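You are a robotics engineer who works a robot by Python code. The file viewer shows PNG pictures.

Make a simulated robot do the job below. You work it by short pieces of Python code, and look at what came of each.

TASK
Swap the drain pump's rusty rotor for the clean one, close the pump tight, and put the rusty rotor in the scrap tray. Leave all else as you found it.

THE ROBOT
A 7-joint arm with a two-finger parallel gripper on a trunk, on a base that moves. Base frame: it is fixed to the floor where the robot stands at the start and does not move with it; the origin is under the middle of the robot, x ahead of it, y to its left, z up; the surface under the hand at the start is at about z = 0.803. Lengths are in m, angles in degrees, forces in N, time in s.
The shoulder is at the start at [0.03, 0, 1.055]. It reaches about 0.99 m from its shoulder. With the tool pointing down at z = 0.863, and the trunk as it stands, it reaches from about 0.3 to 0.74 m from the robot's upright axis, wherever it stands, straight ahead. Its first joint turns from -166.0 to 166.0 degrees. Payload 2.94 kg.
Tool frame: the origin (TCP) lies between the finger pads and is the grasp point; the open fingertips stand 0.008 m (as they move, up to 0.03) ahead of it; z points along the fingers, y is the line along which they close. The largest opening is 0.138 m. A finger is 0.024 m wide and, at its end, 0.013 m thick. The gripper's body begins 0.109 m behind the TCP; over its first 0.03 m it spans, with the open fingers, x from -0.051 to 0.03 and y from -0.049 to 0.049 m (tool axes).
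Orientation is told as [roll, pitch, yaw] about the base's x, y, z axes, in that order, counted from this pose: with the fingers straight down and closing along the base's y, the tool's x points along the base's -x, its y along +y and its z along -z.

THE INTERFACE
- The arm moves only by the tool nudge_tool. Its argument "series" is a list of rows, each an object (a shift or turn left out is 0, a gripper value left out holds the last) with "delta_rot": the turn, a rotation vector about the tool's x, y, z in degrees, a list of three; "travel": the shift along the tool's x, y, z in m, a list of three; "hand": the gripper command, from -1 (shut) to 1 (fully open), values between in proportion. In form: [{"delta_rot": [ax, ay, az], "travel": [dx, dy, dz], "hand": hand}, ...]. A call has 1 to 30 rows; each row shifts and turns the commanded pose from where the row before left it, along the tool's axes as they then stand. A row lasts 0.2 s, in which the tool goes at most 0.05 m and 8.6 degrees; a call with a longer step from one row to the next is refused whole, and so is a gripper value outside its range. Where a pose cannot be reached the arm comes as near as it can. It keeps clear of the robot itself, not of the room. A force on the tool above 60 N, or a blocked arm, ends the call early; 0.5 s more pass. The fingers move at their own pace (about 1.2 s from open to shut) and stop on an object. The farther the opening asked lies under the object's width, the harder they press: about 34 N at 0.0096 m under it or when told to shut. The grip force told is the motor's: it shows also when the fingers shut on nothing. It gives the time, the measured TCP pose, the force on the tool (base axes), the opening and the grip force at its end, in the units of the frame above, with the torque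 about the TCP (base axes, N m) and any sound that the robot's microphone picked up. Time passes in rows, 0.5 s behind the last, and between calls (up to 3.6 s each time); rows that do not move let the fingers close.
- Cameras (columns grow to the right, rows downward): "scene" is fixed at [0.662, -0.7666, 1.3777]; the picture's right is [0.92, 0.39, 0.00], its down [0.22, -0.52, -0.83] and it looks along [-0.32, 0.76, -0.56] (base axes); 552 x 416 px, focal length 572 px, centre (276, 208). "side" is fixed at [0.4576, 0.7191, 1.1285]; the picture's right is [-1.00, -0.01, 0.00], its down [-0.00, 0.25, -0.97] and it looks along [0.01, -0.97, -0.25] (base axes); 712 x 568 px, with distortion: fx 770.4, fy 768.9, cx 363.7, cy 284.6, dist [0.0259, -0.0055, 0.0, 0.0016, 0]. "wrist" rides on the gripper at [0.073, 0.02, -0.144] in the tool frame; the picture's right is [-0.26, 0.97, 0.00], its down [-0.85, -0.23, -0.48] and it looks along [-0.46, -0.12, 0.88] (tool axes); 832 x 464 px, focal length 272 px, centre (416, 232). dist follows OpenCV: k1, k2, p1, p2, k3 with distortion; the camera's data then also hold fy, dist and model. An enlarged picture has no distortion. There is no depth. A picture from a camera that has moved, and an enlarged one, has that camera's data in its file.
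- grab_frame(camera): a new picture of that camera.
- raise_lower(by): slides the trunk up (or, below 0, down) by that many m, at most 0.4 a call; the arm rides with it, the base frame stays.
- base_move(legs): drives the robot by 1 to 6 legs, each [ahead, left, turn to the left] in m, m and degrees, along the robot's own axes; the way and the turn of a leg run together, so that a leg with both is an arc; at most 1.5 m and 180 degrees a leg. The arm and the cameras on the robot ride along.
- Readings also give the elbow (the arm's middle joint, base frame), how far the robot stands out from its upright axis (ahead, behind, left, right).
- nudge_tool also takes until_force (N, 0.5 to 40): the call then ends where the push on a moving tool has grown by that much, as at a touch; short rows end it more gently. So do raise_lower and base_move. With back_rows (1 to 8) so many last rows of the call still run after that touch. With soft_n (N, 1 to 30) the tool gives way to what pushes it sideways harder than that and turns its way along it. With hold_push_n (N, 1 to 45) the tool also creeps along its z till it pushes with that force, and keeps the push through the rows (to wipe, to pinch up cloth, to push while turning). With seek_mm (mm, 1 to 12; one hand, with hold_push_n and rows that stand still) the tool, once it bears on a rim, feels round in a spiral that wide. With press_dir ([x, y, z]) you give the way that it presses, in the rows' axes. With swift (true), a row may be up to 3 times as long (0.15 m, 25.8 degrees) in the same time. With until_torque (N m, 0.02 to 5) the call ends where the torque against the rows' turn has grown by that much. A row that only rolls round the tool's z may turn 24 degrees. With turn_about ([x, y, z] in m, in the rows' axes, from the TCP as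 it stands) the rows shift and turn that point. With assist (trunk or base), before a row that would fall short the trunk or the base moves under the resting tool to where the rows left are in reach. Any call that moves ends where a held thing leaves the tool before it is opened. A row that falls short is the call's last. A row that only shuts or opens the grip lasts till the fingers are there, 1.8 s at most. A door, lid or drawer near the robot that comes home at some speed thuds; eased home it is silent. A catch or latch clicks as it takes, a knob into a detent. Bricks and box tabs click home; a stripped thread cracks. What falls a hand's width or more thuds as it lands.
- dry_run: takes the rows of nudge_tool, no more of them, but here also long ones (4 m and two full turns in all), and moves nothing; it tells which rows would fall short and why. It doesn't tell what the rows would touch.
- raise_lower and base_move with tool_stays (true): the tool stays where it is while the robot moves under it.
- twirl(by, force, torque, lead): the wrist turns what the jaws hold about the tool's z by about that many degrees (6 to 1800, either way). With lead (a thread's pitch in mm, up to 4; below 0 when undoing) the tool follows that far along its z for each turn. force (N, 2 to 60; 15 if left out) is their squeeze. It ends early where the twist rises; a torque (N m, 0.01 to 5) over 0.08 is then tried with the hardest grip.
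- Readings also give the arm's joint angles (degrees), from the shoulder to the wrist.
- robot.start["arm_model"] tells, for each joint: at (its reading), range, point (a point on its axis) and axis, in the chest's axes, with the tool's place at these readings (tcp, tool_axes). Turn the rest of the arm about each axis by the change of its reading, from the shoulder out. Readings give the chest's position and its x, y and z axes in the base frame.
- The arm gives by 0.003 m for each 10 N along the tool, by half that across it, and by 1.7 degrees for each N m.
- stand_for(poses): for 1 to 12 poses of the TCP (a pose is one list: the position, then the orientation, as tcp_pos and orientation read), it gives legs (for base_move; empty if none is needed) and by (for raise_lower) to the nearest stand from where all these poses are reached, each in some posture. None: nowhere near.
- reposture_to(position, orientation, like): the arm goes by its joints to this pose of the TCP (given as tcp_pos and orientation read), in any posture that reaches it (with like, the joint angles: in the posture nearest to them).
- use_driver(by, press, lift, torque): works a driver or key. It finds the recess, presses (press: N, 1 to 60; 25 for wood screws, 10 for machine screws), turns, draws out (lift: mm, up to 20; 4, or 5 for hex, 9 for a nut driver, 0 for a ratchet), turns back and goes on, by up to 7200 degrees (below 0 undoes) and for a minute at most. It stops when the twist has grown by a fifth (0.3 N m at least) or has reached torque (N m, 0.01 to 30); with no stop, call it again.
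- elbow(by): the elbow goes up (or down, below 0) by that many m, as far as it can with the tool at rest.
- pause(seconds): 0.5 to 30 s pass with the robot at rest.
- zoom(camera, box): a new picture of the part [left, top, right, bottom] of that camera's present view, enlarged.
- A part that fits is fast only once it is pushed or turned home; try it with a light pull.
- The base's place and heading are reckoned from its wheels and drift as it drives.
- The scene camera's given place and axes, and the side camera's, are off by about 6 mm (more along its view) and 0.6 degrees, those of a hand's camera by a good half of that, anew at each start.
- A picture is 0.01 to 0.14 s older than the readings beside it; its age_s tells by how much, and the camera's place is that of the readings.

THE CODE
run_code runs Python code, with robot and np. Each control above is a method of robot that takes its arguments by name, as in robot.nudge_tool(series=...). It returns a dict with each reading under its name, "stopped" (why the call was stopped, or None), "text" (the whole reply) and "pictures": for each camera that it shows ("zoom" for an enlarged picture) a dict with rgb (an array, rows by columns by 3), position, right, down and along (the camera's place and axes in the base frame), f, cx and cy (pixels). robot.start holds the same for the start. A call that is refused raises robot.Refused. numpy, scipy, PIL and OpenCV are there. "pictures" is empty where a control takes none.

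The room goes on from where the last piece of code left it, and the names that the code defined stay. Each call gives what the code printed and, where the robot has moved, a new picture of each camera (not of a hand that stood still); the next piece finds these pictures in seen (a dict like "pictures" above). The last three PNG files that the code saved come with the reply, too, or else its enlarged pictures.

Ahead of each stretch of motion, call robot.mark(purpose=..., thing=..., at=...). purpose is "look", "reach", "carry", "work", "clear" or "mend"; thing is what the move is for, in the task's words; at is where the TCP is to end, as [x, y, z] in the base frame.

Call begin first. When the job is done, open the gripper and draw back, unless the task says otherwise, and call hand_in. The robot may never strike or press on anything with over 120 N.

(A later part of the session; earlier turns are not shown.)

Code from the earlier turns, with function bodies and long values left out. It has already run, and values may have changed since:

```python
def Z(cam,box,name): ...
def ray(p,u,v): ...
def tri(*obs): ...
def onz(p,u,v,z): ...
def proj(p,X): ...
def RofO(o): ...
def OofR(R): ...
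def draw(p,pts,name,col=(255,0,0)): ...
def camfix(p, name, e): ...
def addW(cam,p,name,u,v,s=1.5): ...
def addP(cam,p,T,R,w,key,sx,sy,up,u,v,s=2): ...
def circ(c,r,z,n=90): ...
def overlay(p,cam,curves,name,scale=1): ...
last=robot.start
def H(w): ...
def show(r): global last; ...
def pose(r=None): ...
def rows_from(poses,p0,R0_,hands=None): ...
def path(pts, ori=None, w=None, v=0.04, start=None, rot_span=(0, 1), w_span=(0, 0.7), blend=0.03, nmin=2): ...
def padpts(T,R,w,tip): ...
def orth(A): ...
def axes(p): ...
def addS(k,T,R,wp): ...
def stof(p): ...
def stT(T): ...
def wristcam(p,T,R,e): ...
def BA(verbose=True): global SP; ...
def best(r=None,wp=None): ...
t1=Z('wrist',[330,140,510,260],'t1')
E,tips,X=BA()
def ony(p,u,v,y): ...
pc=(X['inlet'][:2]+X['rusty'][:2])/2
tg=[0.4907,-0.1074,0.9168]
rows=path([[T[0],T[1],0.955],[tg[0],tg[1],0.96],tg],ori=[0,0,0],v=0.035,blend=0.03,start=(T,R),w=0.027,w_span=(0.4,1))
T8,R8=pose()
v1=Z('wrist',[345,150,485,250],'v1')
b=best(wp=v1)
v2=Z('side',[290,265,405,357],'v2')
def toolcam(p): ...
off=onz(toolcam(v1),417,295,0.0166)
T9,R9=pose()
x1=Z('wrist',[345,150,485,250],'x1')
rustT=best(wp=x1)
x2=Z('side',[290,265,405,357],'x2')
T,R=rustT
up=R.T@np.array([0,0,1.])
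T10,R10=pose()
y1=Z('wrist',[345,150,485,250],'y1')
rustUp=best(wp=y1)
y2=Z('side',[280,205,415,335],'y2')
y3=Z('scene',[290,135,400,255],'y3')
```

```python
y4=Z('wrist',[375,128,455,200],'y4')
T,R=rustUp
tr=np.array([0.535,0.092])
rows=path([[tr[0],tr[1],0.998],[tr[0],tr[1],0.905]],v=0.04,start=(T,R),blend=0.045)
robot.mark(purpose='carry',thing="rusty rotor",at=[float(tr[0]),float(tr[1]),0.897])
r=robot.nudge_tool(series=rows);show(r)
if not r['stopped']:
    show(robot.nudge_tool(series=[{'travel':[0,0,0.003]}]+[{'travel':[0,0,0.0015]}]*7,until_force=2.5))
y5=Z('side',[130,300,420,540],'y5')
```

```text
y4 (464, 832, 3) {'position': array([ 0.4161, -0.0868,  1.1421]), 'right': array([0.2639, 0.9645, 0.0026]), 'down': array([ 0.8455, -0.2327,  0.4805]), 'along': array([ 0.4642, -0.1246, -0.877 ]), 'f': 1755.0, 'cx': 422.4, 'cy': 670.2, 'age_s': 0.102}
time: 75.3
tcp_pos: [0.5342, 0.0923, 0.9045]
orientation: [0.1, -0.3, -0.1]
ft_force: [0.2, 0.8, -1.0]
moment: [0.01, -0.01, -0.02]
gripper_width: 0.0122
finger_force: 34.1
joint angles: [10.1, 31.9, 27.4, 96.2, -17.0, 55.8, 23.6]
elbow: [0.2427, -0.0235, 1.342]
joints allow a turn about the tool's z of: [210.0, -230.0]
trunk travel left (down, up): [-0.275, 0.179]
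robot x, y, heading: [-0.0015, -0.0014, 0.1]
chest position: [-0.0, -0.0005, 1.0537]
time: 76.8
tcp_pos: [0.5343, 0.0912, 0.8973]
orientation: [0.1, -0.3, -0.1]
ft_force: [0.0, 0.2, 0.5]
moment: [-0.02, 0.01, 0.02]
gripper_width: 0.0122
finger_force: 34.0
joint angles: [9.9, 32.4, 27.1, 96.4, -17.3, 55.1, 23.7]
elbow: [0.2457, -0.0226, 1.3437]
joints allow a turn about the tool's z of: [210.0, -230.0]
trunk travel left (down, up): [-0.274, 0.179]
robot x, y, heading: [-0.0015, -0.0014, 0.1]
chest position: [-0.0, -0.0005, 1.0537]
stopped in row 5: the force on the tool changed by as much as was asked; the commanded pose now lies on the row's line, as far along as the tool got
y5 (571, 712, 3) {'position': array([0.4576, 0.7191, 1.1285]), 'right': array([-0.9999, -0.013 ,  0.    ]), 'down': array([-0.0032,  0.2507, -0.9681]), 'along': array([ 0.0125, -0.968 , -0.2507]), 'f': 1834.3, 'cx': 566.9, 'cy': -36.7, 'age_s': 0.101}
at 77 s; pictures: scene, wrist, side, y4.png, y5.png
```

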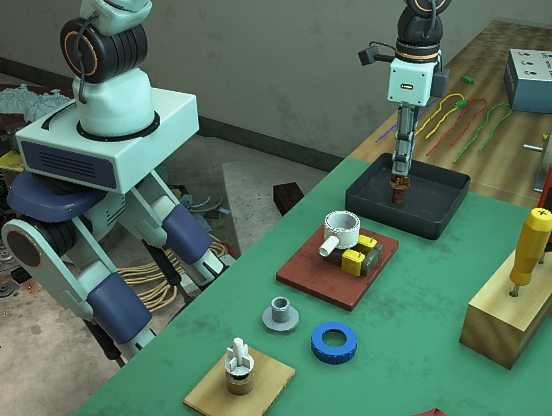

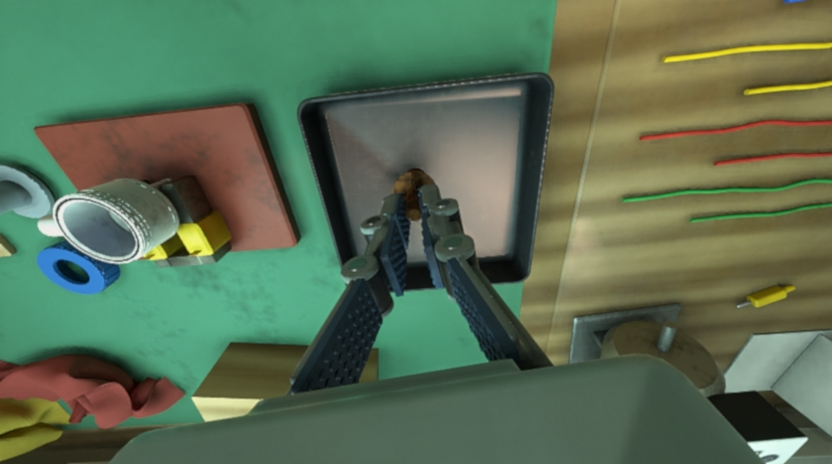

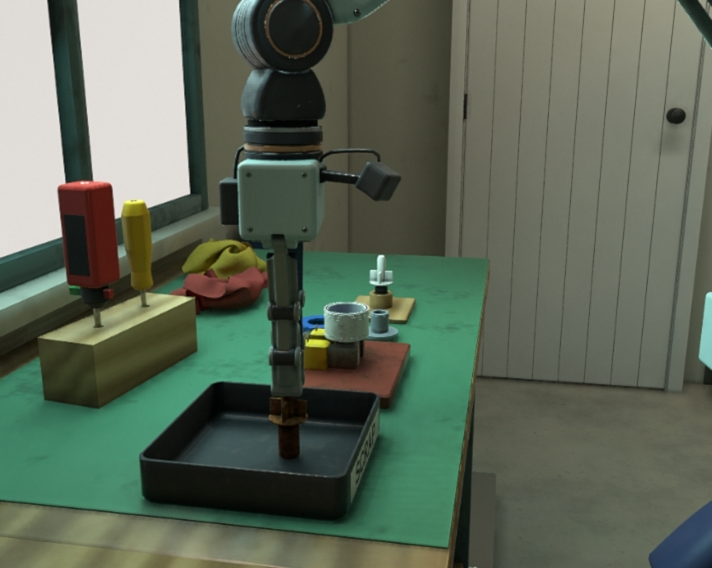

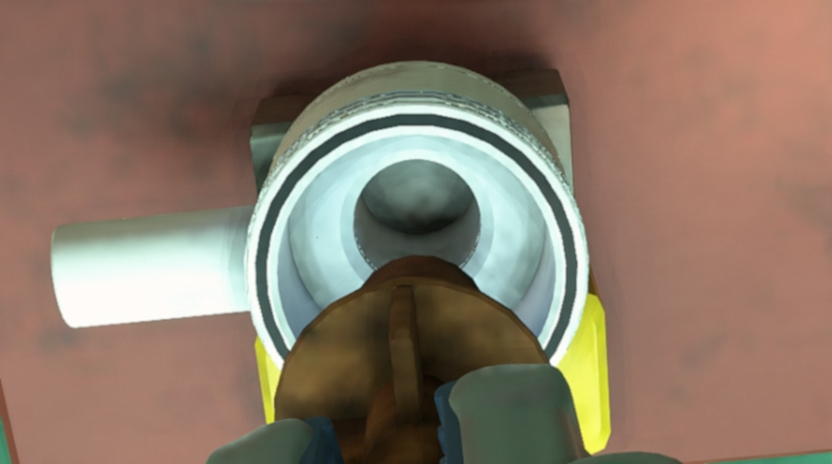

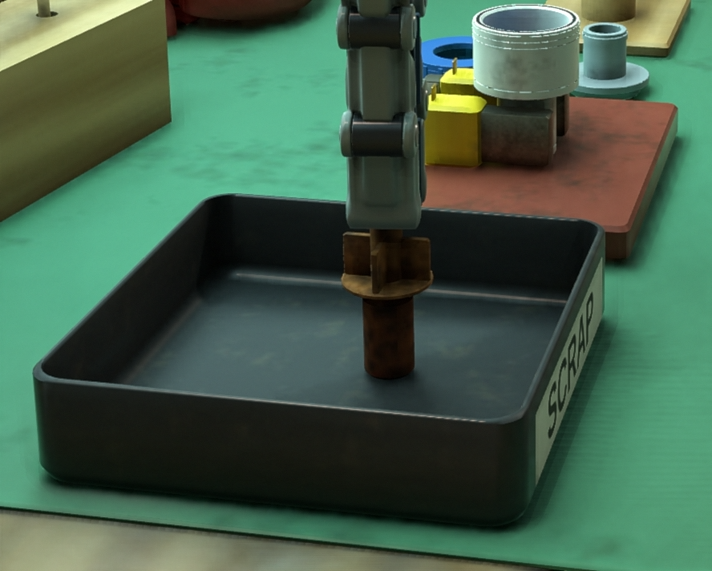

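```python
T,R=best()
robot.mark(purpose='clear',thing="rusty rotor",at=[float(T[0]),float(T[1]),0.94])
r=robot.nudge_tool(series=[{'hand':H(0.030)}])
rc=X['rotor'][:2].copy()
tg=[float(rc[0]),float(rc[1]),0.9029]
robot.mark(purpose='reach',thing="clean rotor",at=tg)
rows=path([[T[0],T[1],0.96],[tg[0],tg[1],0.96],tg],ori=[0,0,0],v=0.045,blend=0.03,start=(T,R))
print(len(rows),robot.dry_run(series=rows)['text'])
show(robot.nudge_tool(series=rows))
T11,R11=pose();a1=Z('wrist',[345,150,485,250],'a1');addS(11,T11,R11,a1);b=best(wp=a1);print(b[0],OofR(b[1]))
a2=Z('side',[325,225,440,317],'a2');a3=Z('scene',[190,315,290,400],'a3')
```

```text
15 every row is in reach
time: 80.9
tcp_pos: [0.4532, -0.3705, 0.9046]
orientation: [-0.1, 0.0, 0.3]
ft_force: [-0.2, -0.4, -0.1]
moment: [-0.01, -0.02, -0.01]
gripper_width: 0.0296
finger_force: 0.1
joint angles: [53.4, 37.8, 18.3, 83.4, -12.8, 60.8, -32.8]
elbow: [0.1887, -0.193, 1.3178]
joints allow a turn about the tool's z of: [250.0, -160.0]
trunk travel left (down, up): [-0.274, 0.179]
robot x, y, heading: [-0.0015, -0.0014, 0.1]
chest position: [-0.0, -0.0005, 1.0535]
a1 (464, 832, 3) {'position': array([ 0.3784, -0.3522,  1.0498]), 'right': array([ 0.2547,  0.967 , -0.0036]), 'down': array([ 0.8513, -0.2225,  0.4751]), 'along': array([ 0.4586, -0.124 , -0.88  ]), 'f': 1263.6, 'cx': 420.6, 'cy': 380.5, 'age_s': 0.094}
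[ 0.4522959  -0.37119629  0.90513981] [-0.13698449  0.07103883  0.36389519]
a2 (571, 712, 3) {'position': array([0.4576, 0.7191, 1.1285]), 'right': array([-0.9999, -0.013 ,  0.    ]), 'down': array([-0.0032,  0.2507, -0.9681]), 'along': array([ 0.0125, -0.968 , -0.2507]), 'f': 4769.4, 'cx': 239.8, 'cy': 369.8, 'age_s': 0.097}
a3 (416, 552, 3) {'position': array([ 0.662 , -0.7666,  1.3777]), 'right': array([0.9203, 0.3913, 0.    ]), 'down': array([ 0.2198, -0.517 , -0.8273]), 'along': array([-0.3237,  0.7613, -0.5618]), 'f': 2796.9, 'cx': 452.2, 'cy': -523.7, 'age_s': 0.105}
at 81 s; pictures: scene, wrist, side, a1.png, a2.png, a3.png
```

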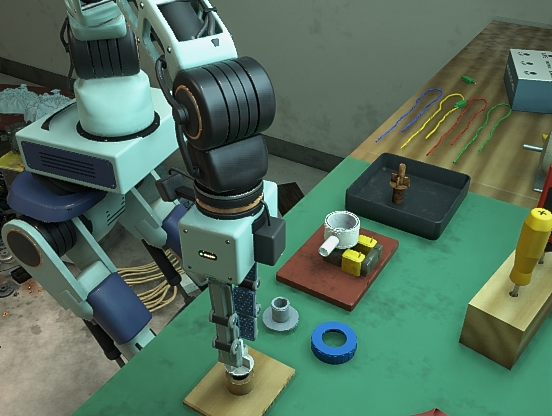

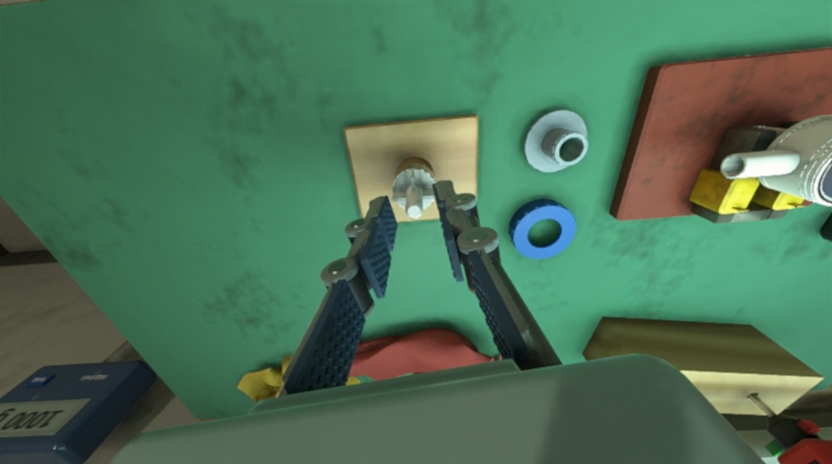

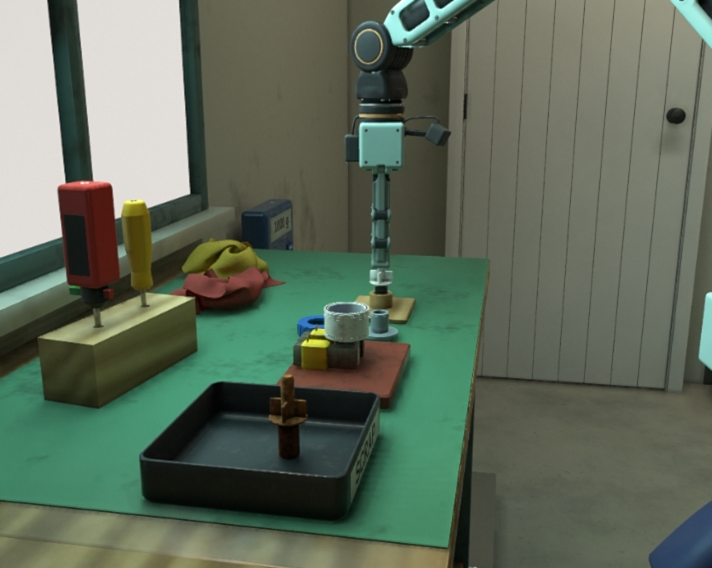

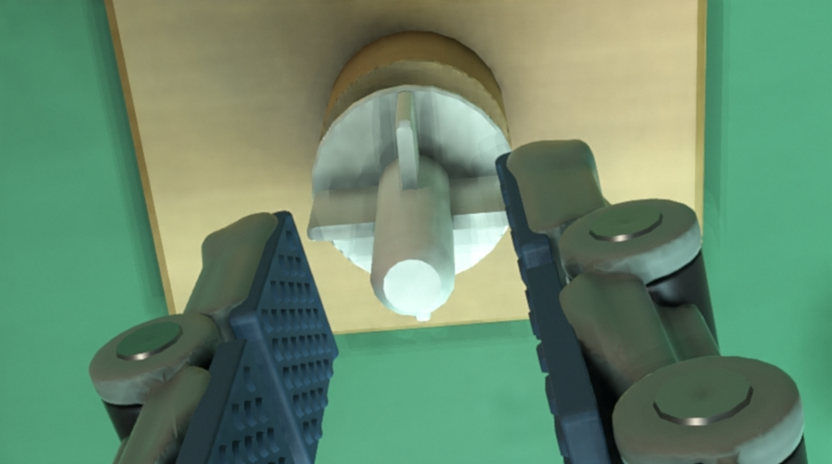

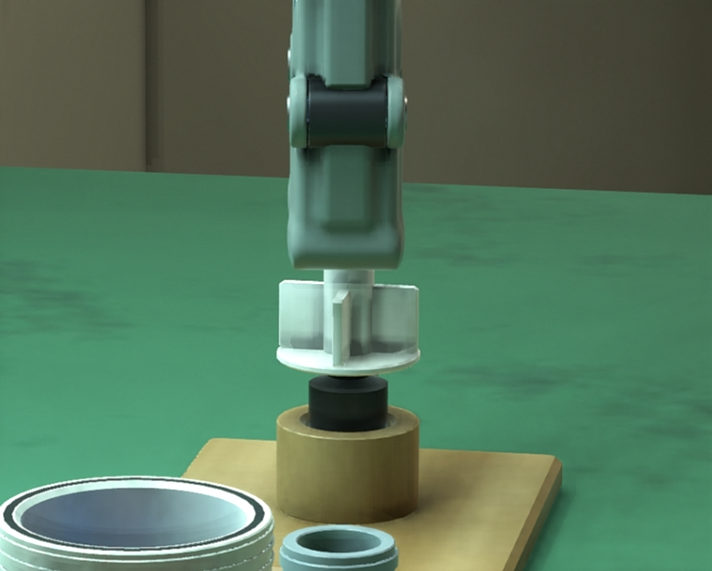

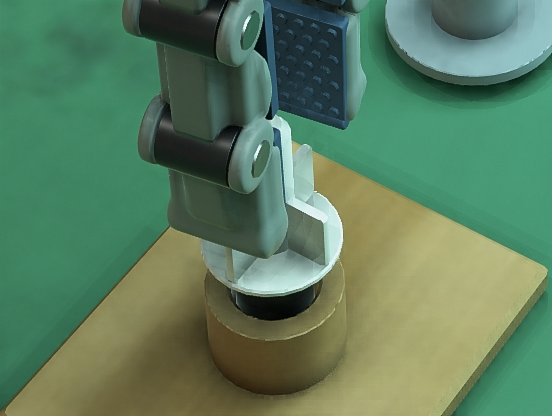

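```python
sd=lambda p:camfix(p,'side',E['side'])
tipz=ony(sd(a2),346,268,b[0][1]+.0148+.010);print('tip',tipz.round(4), 'ref at the pump',ony(sd(v2),348,291,-.1068+.0135+.010).round(4), ony(sd(x2),352,282,-.1072+.0061+.010).round(4))
zt=tipz[2]+0.0285
off=onz(toolcam(a1),412,288,zt-0.8879);print('stem top in tool',off.round(4))
print('rusty top in tool when gripped',onz(toolcam(x1),412,302,0.0148).round(4))
```

```text
tip [ 0.4516 -0.3464  0.8758] ref at the pump [ 0.4903 -0.0833  0.8897] [ 0.4899 -0.0911  0.889 ]
stem top in tool [0.0011 0.0002 0.0164]
rusty top in tool when gripped [-0.0002 -0.0002  0.0148]
at 81 s; pictures: none, as the robot has not moved
```

```python
robot.mark(purpose='reach',thing="clean rotor",at=[0.4508,-0.3705,0.903])
show(robot.nudge_tool(series=[{'travel':[0.0010,0.0001,0.0014],'hand':H(0.001)},{'hand':H(0.001)},{},{}]))
T12,R12=pose();c1=Z('wrist',[345,150,485,250],'c1');cl=best(wp=c1);print(cl[0],OofR(cl[1]))
if 0.010<last['gripper_width']<0.014:
    T,R=cl
    robot.mark(purpose='carry',thing="clean rotor",at=[0.4907,-0.1072,0.916])
    up=R.T@np.array([0,0,1.])
    show(robot.nudge_tool(series=[{'travel':list(map(float,up*d))} for d in (.003,.008,.014)],until_force=12))
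```

```text
time: 82.1
tcp_pos: [0.452, -0.37, 0.903]
orientation: [-0.1, 0.0, 0.3]
ft_force: [0.1, -0.2, 0.5]
mean force: [0.1, 0.01, -0.13]
moment: [-0.02, 0.01, 0.0]
gripper_width: 0.0119
finger_force: 33.5
joint angles: [53.5, 37.7, 18.3, 83.8, -12.8, 60.5, -32.8]
elbow: [0.1874, -0.1921, 1.3179]
joints allow a turn about the tool's z of: [250.0, -170.0]
trunk travel left (down, up): [-0.274, 0.179]
robot x, y, heading: [-0.0015, -0.0014, 0.1]
chest position: [-0.0, -0.0005, 1.0534]
c1 (464, 832, 3) {'position': array([ 0.3782, -0.3506,  1.0479]), 'right': array([ 0.2575,  0.9663, -0.0013]), 'down': array([ 0.8507, -0.226 ,  0.4747]), 'along': array([ 0.4584, -0.1232, -0.8802]), 'f': 1263.6, 'cx': 420.6, 'cy': 380.5, 'age_s': 0.09}
[ 0.45157795 -0.37008005  0.90337171] [-0.06960791  0.06674636  0.28298732]
time: 83.5
tcp_pos: [0.4508, -0.3704, 0.9281]
orientation: [-0.1, 0.1, 0.3]
ft_force: [-1.0, -0.9, 0.2]
moment: [-0.02, -0.01, 0.0]
gripper_width: 0.0119
finger_force: 33.8
joint angles: [53.6, 36.1, 18.5, 82.3, -12.1, 63.6, -33.3]
elbow: [0.1806, -0.1867, 1.3276]
joints allow a turn about the tool's z of: [250.0, -160.0]
trunk travel left (down, up): [-0.274, 0.179]
robot x, y, heading: [-0.0015, -0.0014, 0.1]
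chest position: [-0.0, -0.0005, 1.0534]
at 84 s; pictures: scene, wrist, side, c1.png
```

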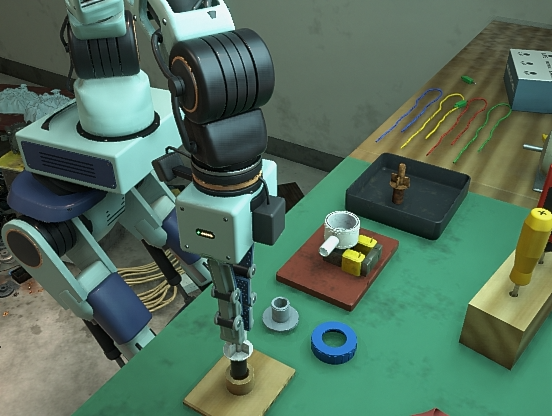

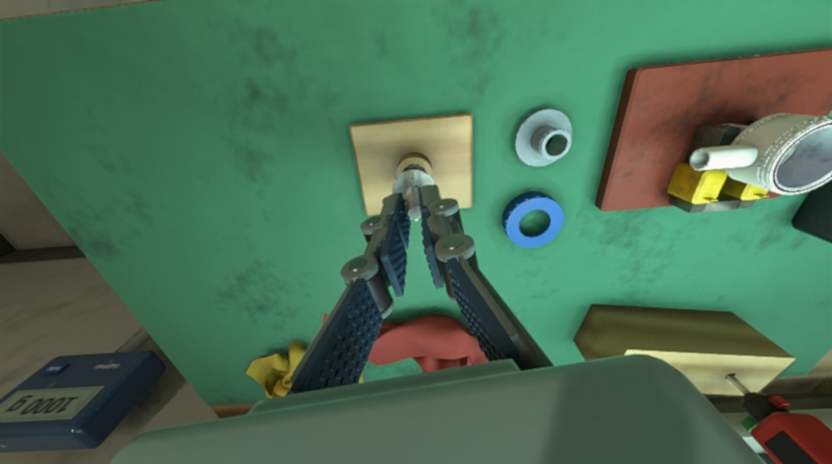

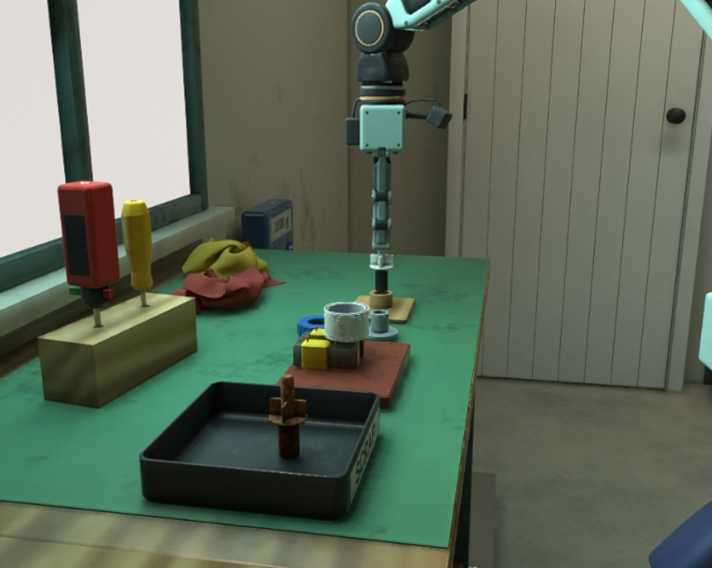

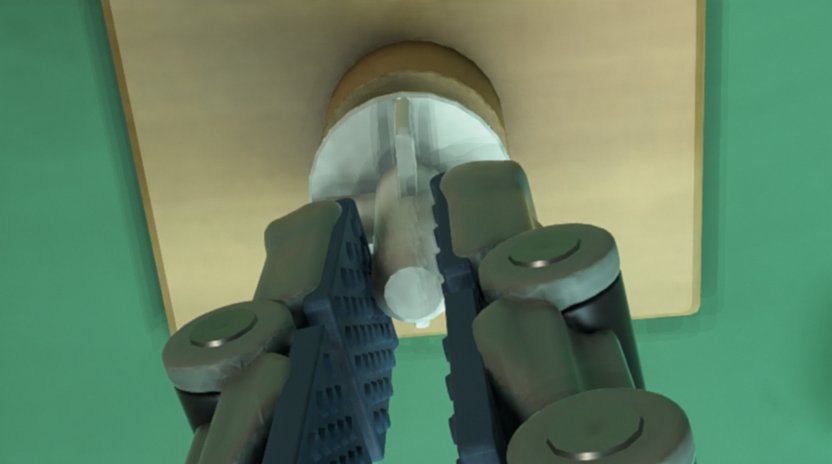

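```python
T,R=best()
rows=path([[T[0],T[1],1.0],[0.4902,-0.1070,0.998]],v=0.04,start=(T,R),blend=0.05)
robot.mark(purpose='carry',thing="clean rotor",at=[0.4902,-0.1070,0.916])
show(robot.nudge_tool(series=rows))
T13,R13=pose();d1=Z('wrist',[345,150,485,250],'d1');b=best(wp=d1);print(b[0],OofR(b[1]))
d2=Z('side',[280,205,415,335],'d2');d3=Z('scene',[290,135,400,255],'d3')
```

```text
time: 85.9
tcp_pos: [0.4916, -0.1063, 0.998]
orientation: [0.0, 0.3, 0.2]
ft_force: [0.4, 0.9, -0.3]
moment: [0.0, 0.01, 0.0]
gripper_width: 0.0119
finger_force: 33.8
joint angles: [34.3, 19.4, 26.6, 97.0, -9.4, 66.1, -5.4]
elbow: [0.1621, -0.0717, 1.3871]
joints allow a turn about the tool's z of: [190.0, -210.0]
trunk travel left (down, up): [-0.274, 0.179]
robot x, y, heading: [-0.0015, -0.0014, 0.1]
chest position: [-0.0001, -0.0004, 1.0535]
d1 (464, 832, 3) {'position': array([ 0.4182, -0.0866,  1.1433]), 'right': array([ 2.579e-01,  9.662e-01, -5.000e-04]), 'down': array([ 0.8511, -0.2269,  0.4734]), 'along': array([ 0.4573, -0.1225, -0.8809]), 'f': 1263.6, 'cx': 420.6, 'cy': 380.5, 'age_s': 0.093}
[ 0.49128781 -0.1061673   0.99851768] [0.01200098 0.25067994 0.22017977]
d2 (571, 712, 3) {'position': array([0.4576, 0.7191, 1.1285]), 'right': array([-0.9999, -0.013 ,  0.    ]), 'down': array([-0.0032,  0.2507, -0.9681]), 'along': array([ 0.0125, -0.968 , -0.2507]), 'f': 3378.9, 'cx': 427.0, 'cy': 349.5, 'age_s': 0.095}
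d3 (416, 552, 3) {'position': array([ 0.662 , -0.7666,  1.3777]), 'right': array([0.9203, 0.3913, 0.    ]), 'down': array([ 0.2198, -0.517 , -0.8273]), 'along': array([-0.3237,  0.7613, -0.5618]), 'f': 1981.1, 'cx': 36.8, 'cy': 253.1, 'age_s': 0.104}
at 86 s; pictures: scene, wrist, side, d1.png, d2.png, d3.png
```

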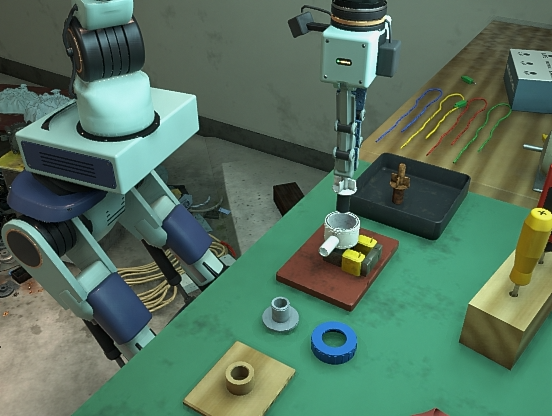

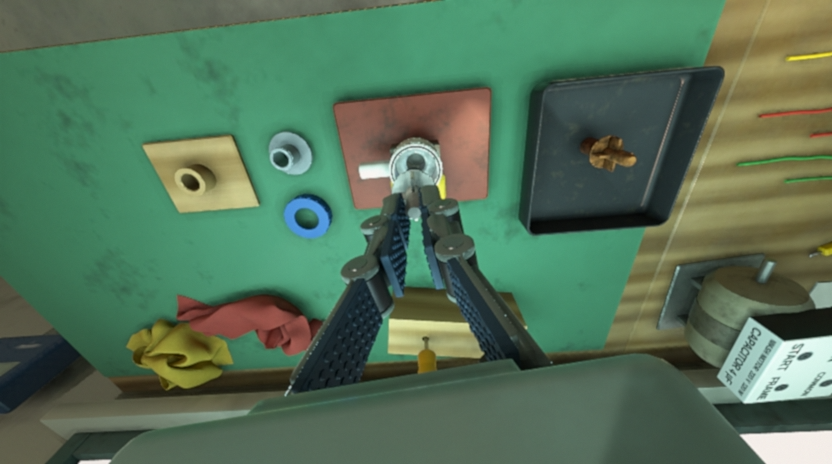

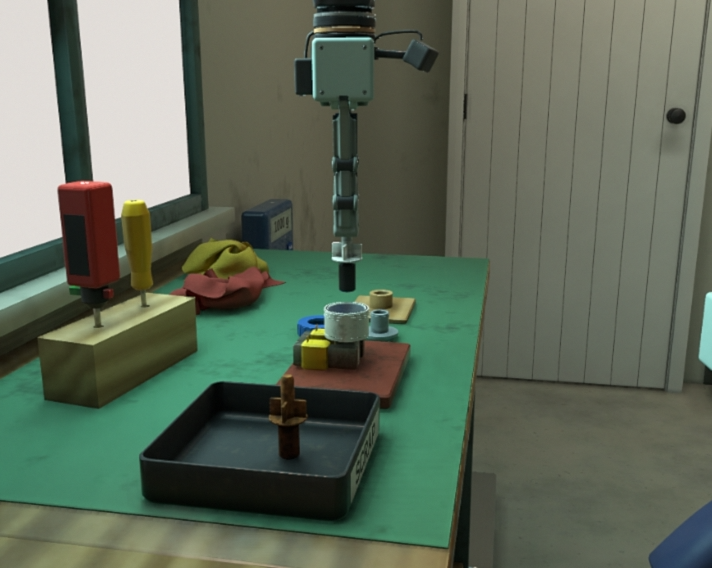

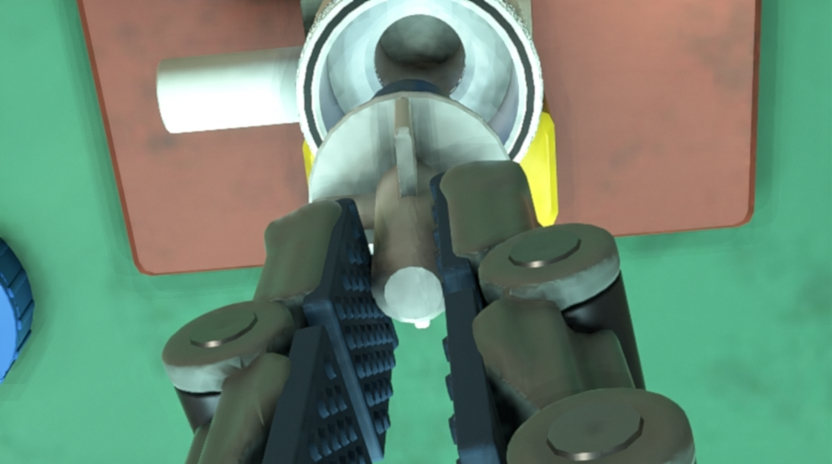

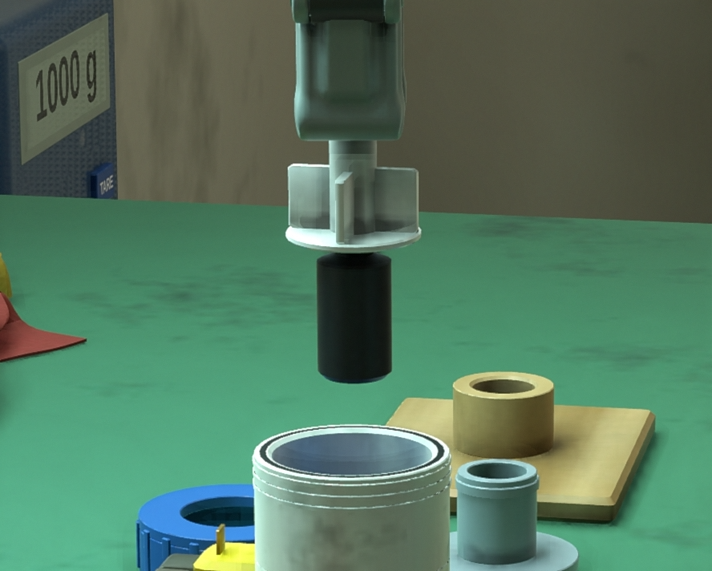

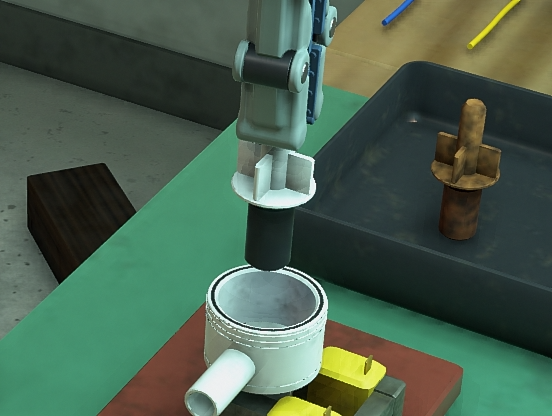

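```python
from scipy.ndimage import map_coordinates,gaussian_filter
def edge(p,v,u0,rad=6,hw=3):
    im=gaussian_filter(p['rgb'].astype(float),(1,0.8,0))
    us=np.arange(u0-rad,u0+rad+.01,.25)
    prof=np.stack([np.mean([map_coordinates(im[:,:,c],[np.full_like(us,v+dv),us],order=1) for dv in range(-hw,hw+1)],0) for c in range(3)],1)
    g=np.linalg.norm(np.gradient(prof,axis=0),axis=1);w=np.maximum(g-.5*g.max(),0)
    return (us*w).sum()/w.sum()+0.5
def planes(p,cam,v,ul,ur):
    a,b=edge(p,v,ul),edge(p,v,ur);return camfix(p,cam,E[cam]),(a+b)/2,v+.5,b-a
def axis_at(o1,o2):
    # vertical line through two centre rays (plan view)
    A=[];B=[]
    for q,u,v,w in(o1,o2):
        o,d=ray(q,u,v);n=np.array([-d[1],d[0]]);n/=np.linalg.norm(n);A.append(n);B.append(n@o[:2])
    return np.linalg.solve(A,B).round(4),round(o1[3],1),round(o2[3],1)
print('housing',axis_at(planes(d2,'side',520,254,450),planes(d3,'scene',345,206,325)))
print('rusty low',axis_at(planes(y2,'side',360,315,389),planes(y3,'scene',245,249,294)))
print('rusty high',axis_at(planes(y2,'side',275,314,389),planes(y3,'scene',215,249,296)))
print('clean low',axis_at(planes(d2,'side',360,318,392),planes(d3,'scene',248,245,291)))
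print('clean high',axis_at(planes(d2,'side',275,317,391),planes(d3,'scene',218,247,293)))
print('clean stem',planes(d2,'side',153,329,376)[1:],'rusty stem',planes(y2,'side',153,327,374)[1:])
```

```text
housing (array([ 0.4902, -0.1049]), np.float64(199.2), np.float64(118.7))
rusty low (array([ 0.4908, -0.107 ]), np.float64(74.1), np.float64(46.4))
rusty high (array([ 0.4909, -0.1072]), np.float64(74.7), np.float64(46.9))
clean low (array([ 0.4901, -0.1085]), np.float64(73.8), np.float64(46.4))
clean high (array([ 0.4903, -0.1098]), np.float64(74.1), np.float64(45.8))
clean stem (np.float64(353.01816127286975), 153.5, np.float64(47.99017689151913)) rusty stem (np.float64(350.89021876863524), 153.5, np.float64(46.83570232725606))
at 86 s; pictures: none, as the robot has not moved
```

```python
d4=Z('side',[290,240,405,335],'d4');d5=Z('scene',[298,175,390,244],'d5')
cl=np.array([0.4901,-0.1088])
overlay(d4,'side',[circ(pc,.0245,.8872,40),circ(cl,.0093,.9075,24),circ(cl,.0165,.9435,30)],'d4',1.3)
overlay(d5,'scene',[circ(pc,.0245,.8872,40),circ(cl,.0093,.9075,24),circ(cl,.0165,.9435,30)],'d5',2)
print(pc)
```

```text
d4 (571, 712, 3) {'position': array([0.4576, 0.7191, 1.1285]), 'right': array([-0.9999, -0.013 ,  0.    ]), 'down': array([-0.0032,  0.2507, -0.9681]), 'along': array([ 0.0125, -0.968 , -0.2507]), 'f': 4620.5, 'cx': 453.2, 'cy': 268.2, 'age_s': 0.095}
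d5 (416, 552, 3) {'position': array([ 0.662 , -0.7666,  1.3777]), 'right': array([0.9203, 0.3913, 0.    ]), 'down': array([ 0.2198, -0.517 , -0.8273]), 'along': array([-0.3237,  0.7613, -0.5618]), 'f': 3428.9, 'cx': -132.0, 'cy': 199.0, 'age_s': 0.104}
[ 0.49075689 -0.10743218]
at 86 s; pictures: d4.png, d5.png
```

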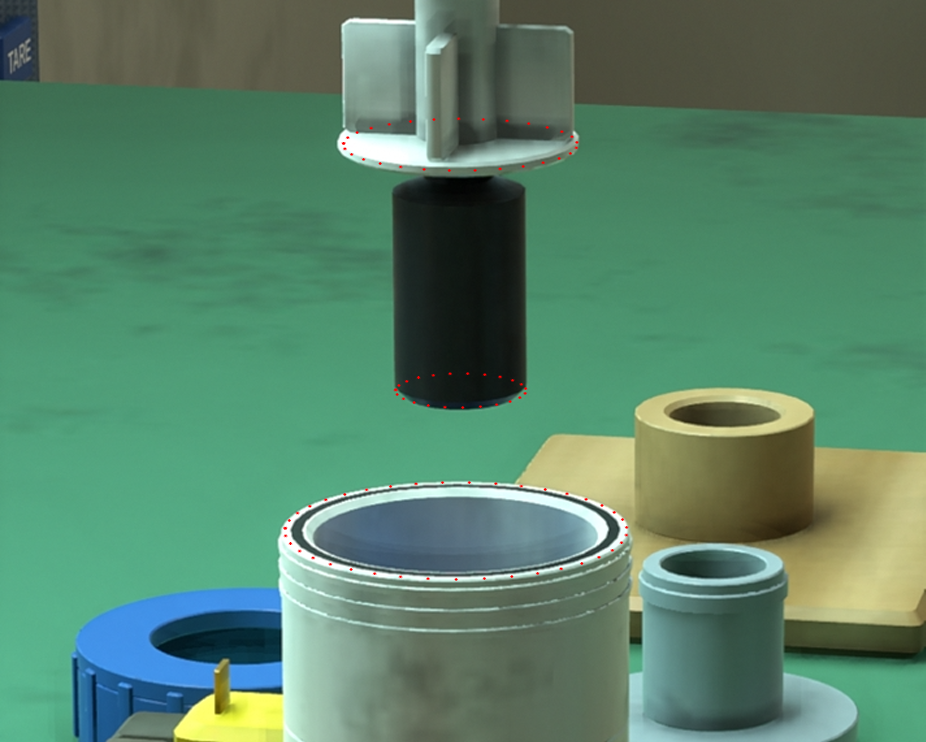

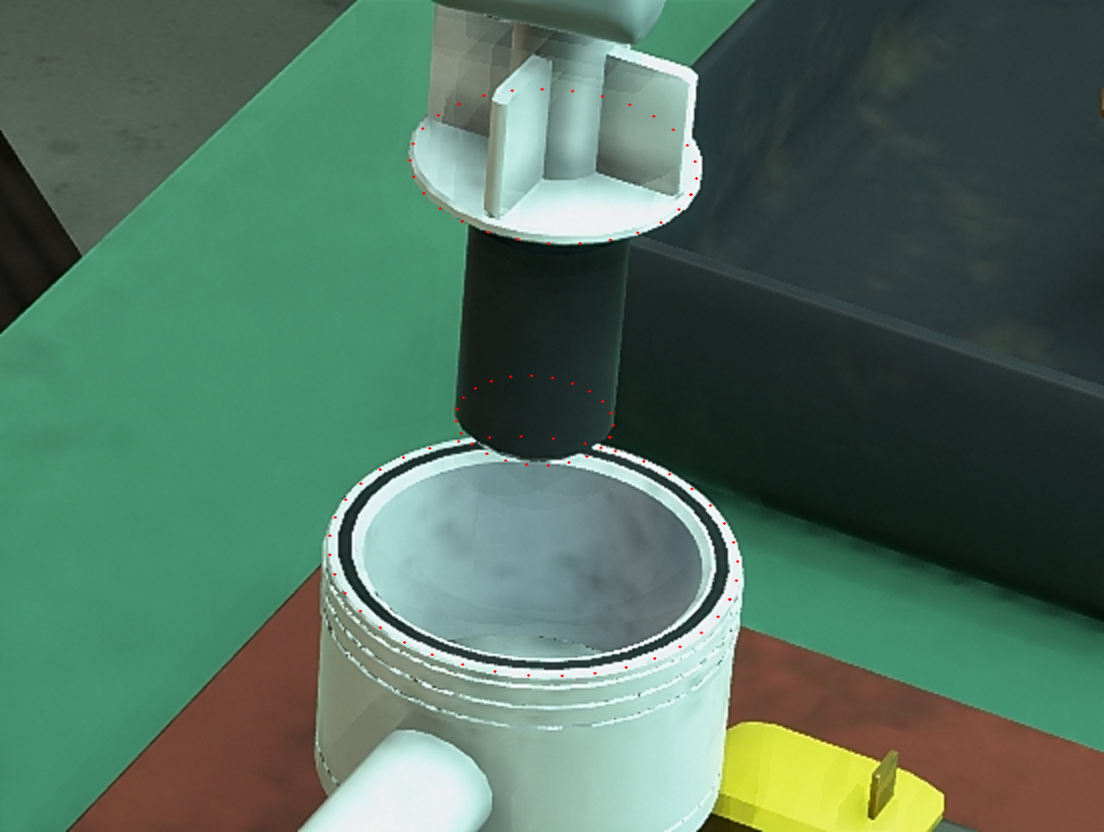

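```python
T,R=b
def wrows(R,ds): return [{'travel':[float(a) for a in R.T@np.array(d,float)]} for d in ds]
robot.mark(purpose='carry',thing="clean rotor",at=[0.4917,-0.1055,0.916])
show(robot.nudge_tool(series=wrows(R,[(.0006,.0011,-.012),(0,0,-.02),(0,0,-.01),(0,0,-.01),(0,0,-.012),(0,0,-.012),(0,0,-.003)]+[(0,0,-.0015)]*3),until_force=5))
T14,R14=pose();e1=Z('wrist',[345,150,485,250],'e1');b=best(wp=e1);print(b[0],OofR(b[1]))
e2=Z('side',[290,265,405,357],'e2')
```

```text
time: 90.5
tcp_pos: [0.4922, -0.1059, 0.9161]
orientation: [0.1, 0.2, 0.3]
ft_force: [0.7, 0.3, 0.8]
moment: [0.0, 0.02, -0.01]
gripper_width: 0.0119
finger_force: 33.8
joint angles: [32.3, 25.2, 24.3, 103.3, -12.4, 54.4, -3.0]
elbow: [0.1915, -0.0855, 1.366]
joints allow a turn about the tool's z of: [230.0, -210.0]
trunk travel left (down, up): [-0.274, 0.179]
robot x, y, heading: [-0.0015, -0.0014, 0.1]
chest position: [-0.0, -0.0005, 1.0535]
stopped in row 10: the force on the tool changed by as much as was asked; the commanded pose now lies on the row's line, as far along as the tool got
e1 (464, 832, 3) {'position': array([ 0.4191, -0.0872,  1.0617]), 'right': array([ 0.2566,  0.9665, -0.    ]), 'down': array([ 0.8528, -0.2264,  0.4707]), 'along': array([ 0.4548, -0.1208, -0.8823]), 'f': 1263.6, 'cx': 420.6, 'cy': 380.5, 'age_s': 0.09}
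[ 0.49184047 -0.10612858  0.91664994] [0.0986055  0.28382165 0.30782879]
e2 (571, 712, 3) {'position': array([0.4576, 0.7191, 1.1285]), 'right': array([-0.9999, -0.013 ,  0.    ]), 'down': array([-0.0032,  0.2507, -0.9681]), 'along': array([ 0.0125, -0.968 , -0.2507]), 'f': 4769.4, 'cx': 456.3, 'cy': 121.8, 'age_s': 0.092}
at 90 s; pictures: scene, wrist, side, e1.png, e2.png
```

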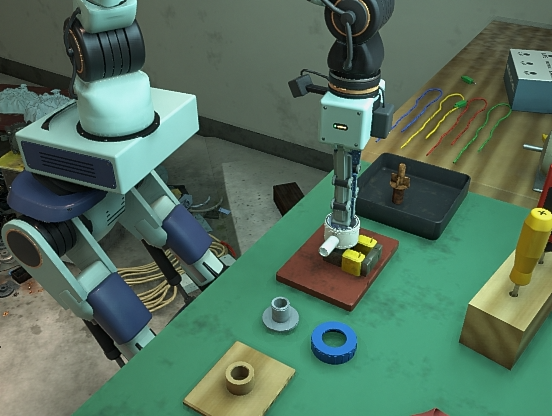

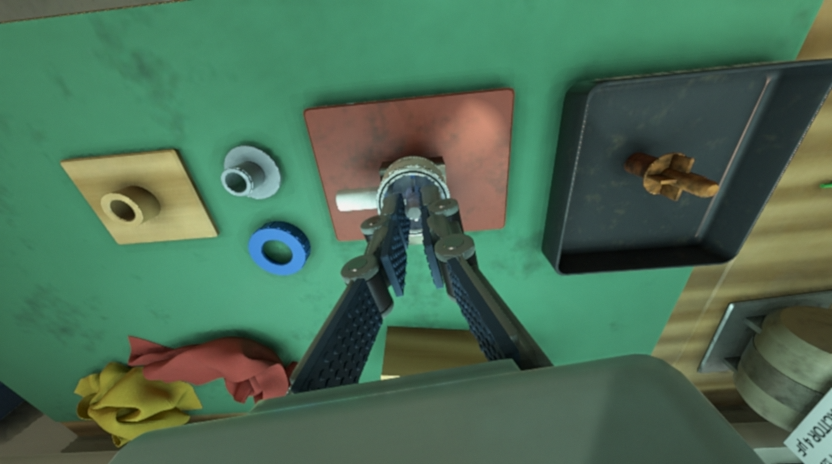

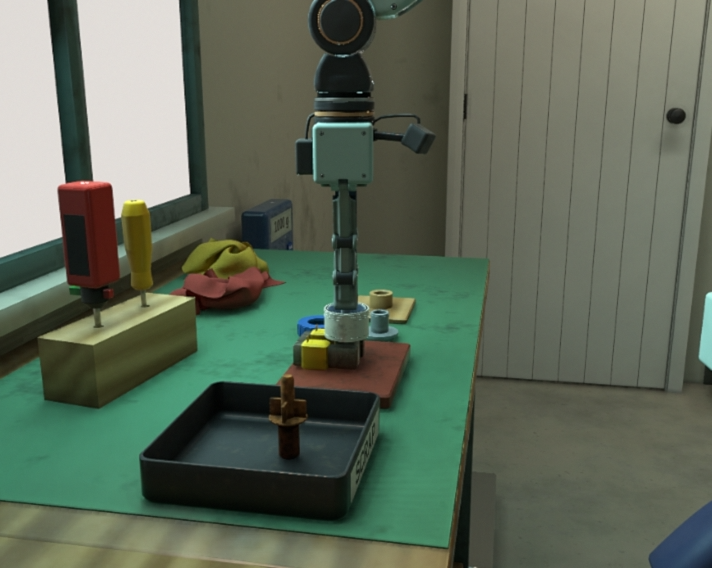

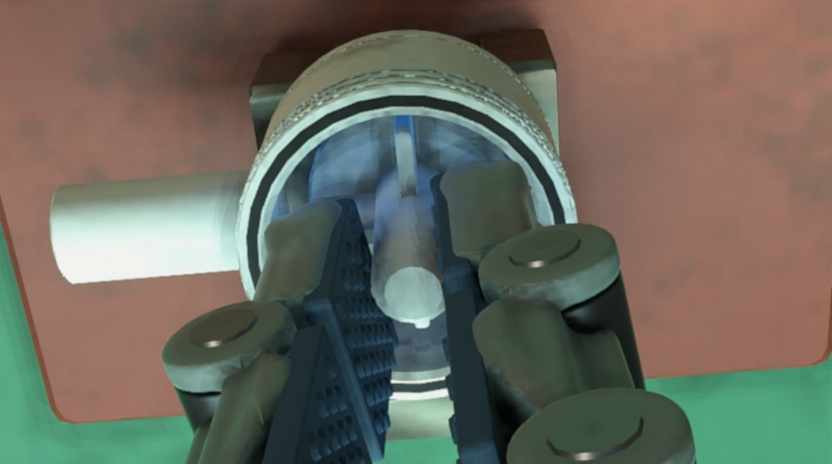

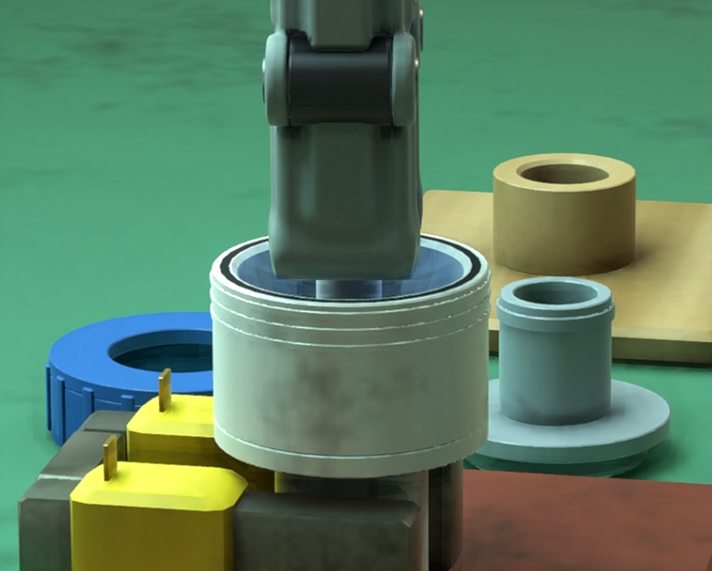

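```python
T,R=b
robot.mark(purpose='clear',thing="clean rotor",at=[float(T[0]),float(T[1]),0.95])
r=robot.nudge_tool(series=[{'hand':H(0.022)}])
tg=[0.4531,-0.2513,0.8478]
robot.mark(purpose='reach',thing="drain pump's cover",at=tg)
rows=path([[T[0],T[1],0.958],[tg[0],tg[1],0.945],tg],ori=[0,0,0],v=0.04,blend=0.03,start=(T,R),w=0.042,w_span=(0.25,1))
show(robot.nudge_tool(series=rows))
T15,R15=pose();f1=Z('wrist',[330,140,510,260],'f1');b=best(wp=f1);print(b[0],OofR(b[1]))
f2=Z('side',[290,265,405,357],'f2');f3=Z('scene',[298,195,390,264],'f3')
```

```text
time: 93.3
tcp_pos: [0.4527, -0.2523, 0.8486]
orientation: [-0.1, 0.1, -0.3]
ft_force: [0.1, -0.1, 0.0]
moment: [0.0, 0.02, -0.02]
gripper_width: 0.0414
finger_force: 0.1
joint angles: [45.2, 33.2, 18.6, 102.8, -14.2, 46.3, -19.3]
elbow: [0.1961, -0.1504, 1.3401]
joints allow a turn about the tool's z of: [250.0, -190.0]
trunk travel left (down, up): [-0.274, 0.179]
robot x, y, heading: [-0.0015, -0.0014, 0.1]
chest position: [-0.0004, 0.0009, 1.0552]
f1 (464, 832, 3) {'position': array([ 0.3799, -0.2323,  0.9934]), 'right': array([ 0.267 ,  0.9637, -0.0033]), 'down': array([ 0.8476, -0.2332,  0.4765]), 'along': array([ 0.4584, -0.13  , -0.8792]), 'f': 1053.0, 'cx': 400.5, 'cy': 355.7, 'age_s': 0.083}
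[ 0.45278504 -0.25262239  0.84900097] [-0.14170337  0.07435575 -0.30062665]
f2 (571, 712, 3) {'position': array([0.4576, 0.7191, 1.1285]), 'right': array([-0.9999, -0.013 ,  0.    ]), 'down': array([-0.0032,  0.2507, -0.9681]), 'along': array([ 0.0125, -0.968 , -0.2507]), 'f': 4769.4, 'cx': 456.3, 'cy': 121.8, 'age_s': 0.086}
f3 (416, 552, 3) {'position': array([ 0.662 , -0.7666,  1.3777]), 'right': array([0.9203, 0.3913, 0.    ]), 'down': array([ 0.2198, -0.517 , -0.8273]), 'along': array([-0.3237,  0.7613, -0.5618]), 'f': 3428.9, 'cx': -132.0, 'cy': 79.0, 'age_s': 0.094}
at 93 s; pictures: scene, wrist, side, f1.png, f2.png, f3.png
```

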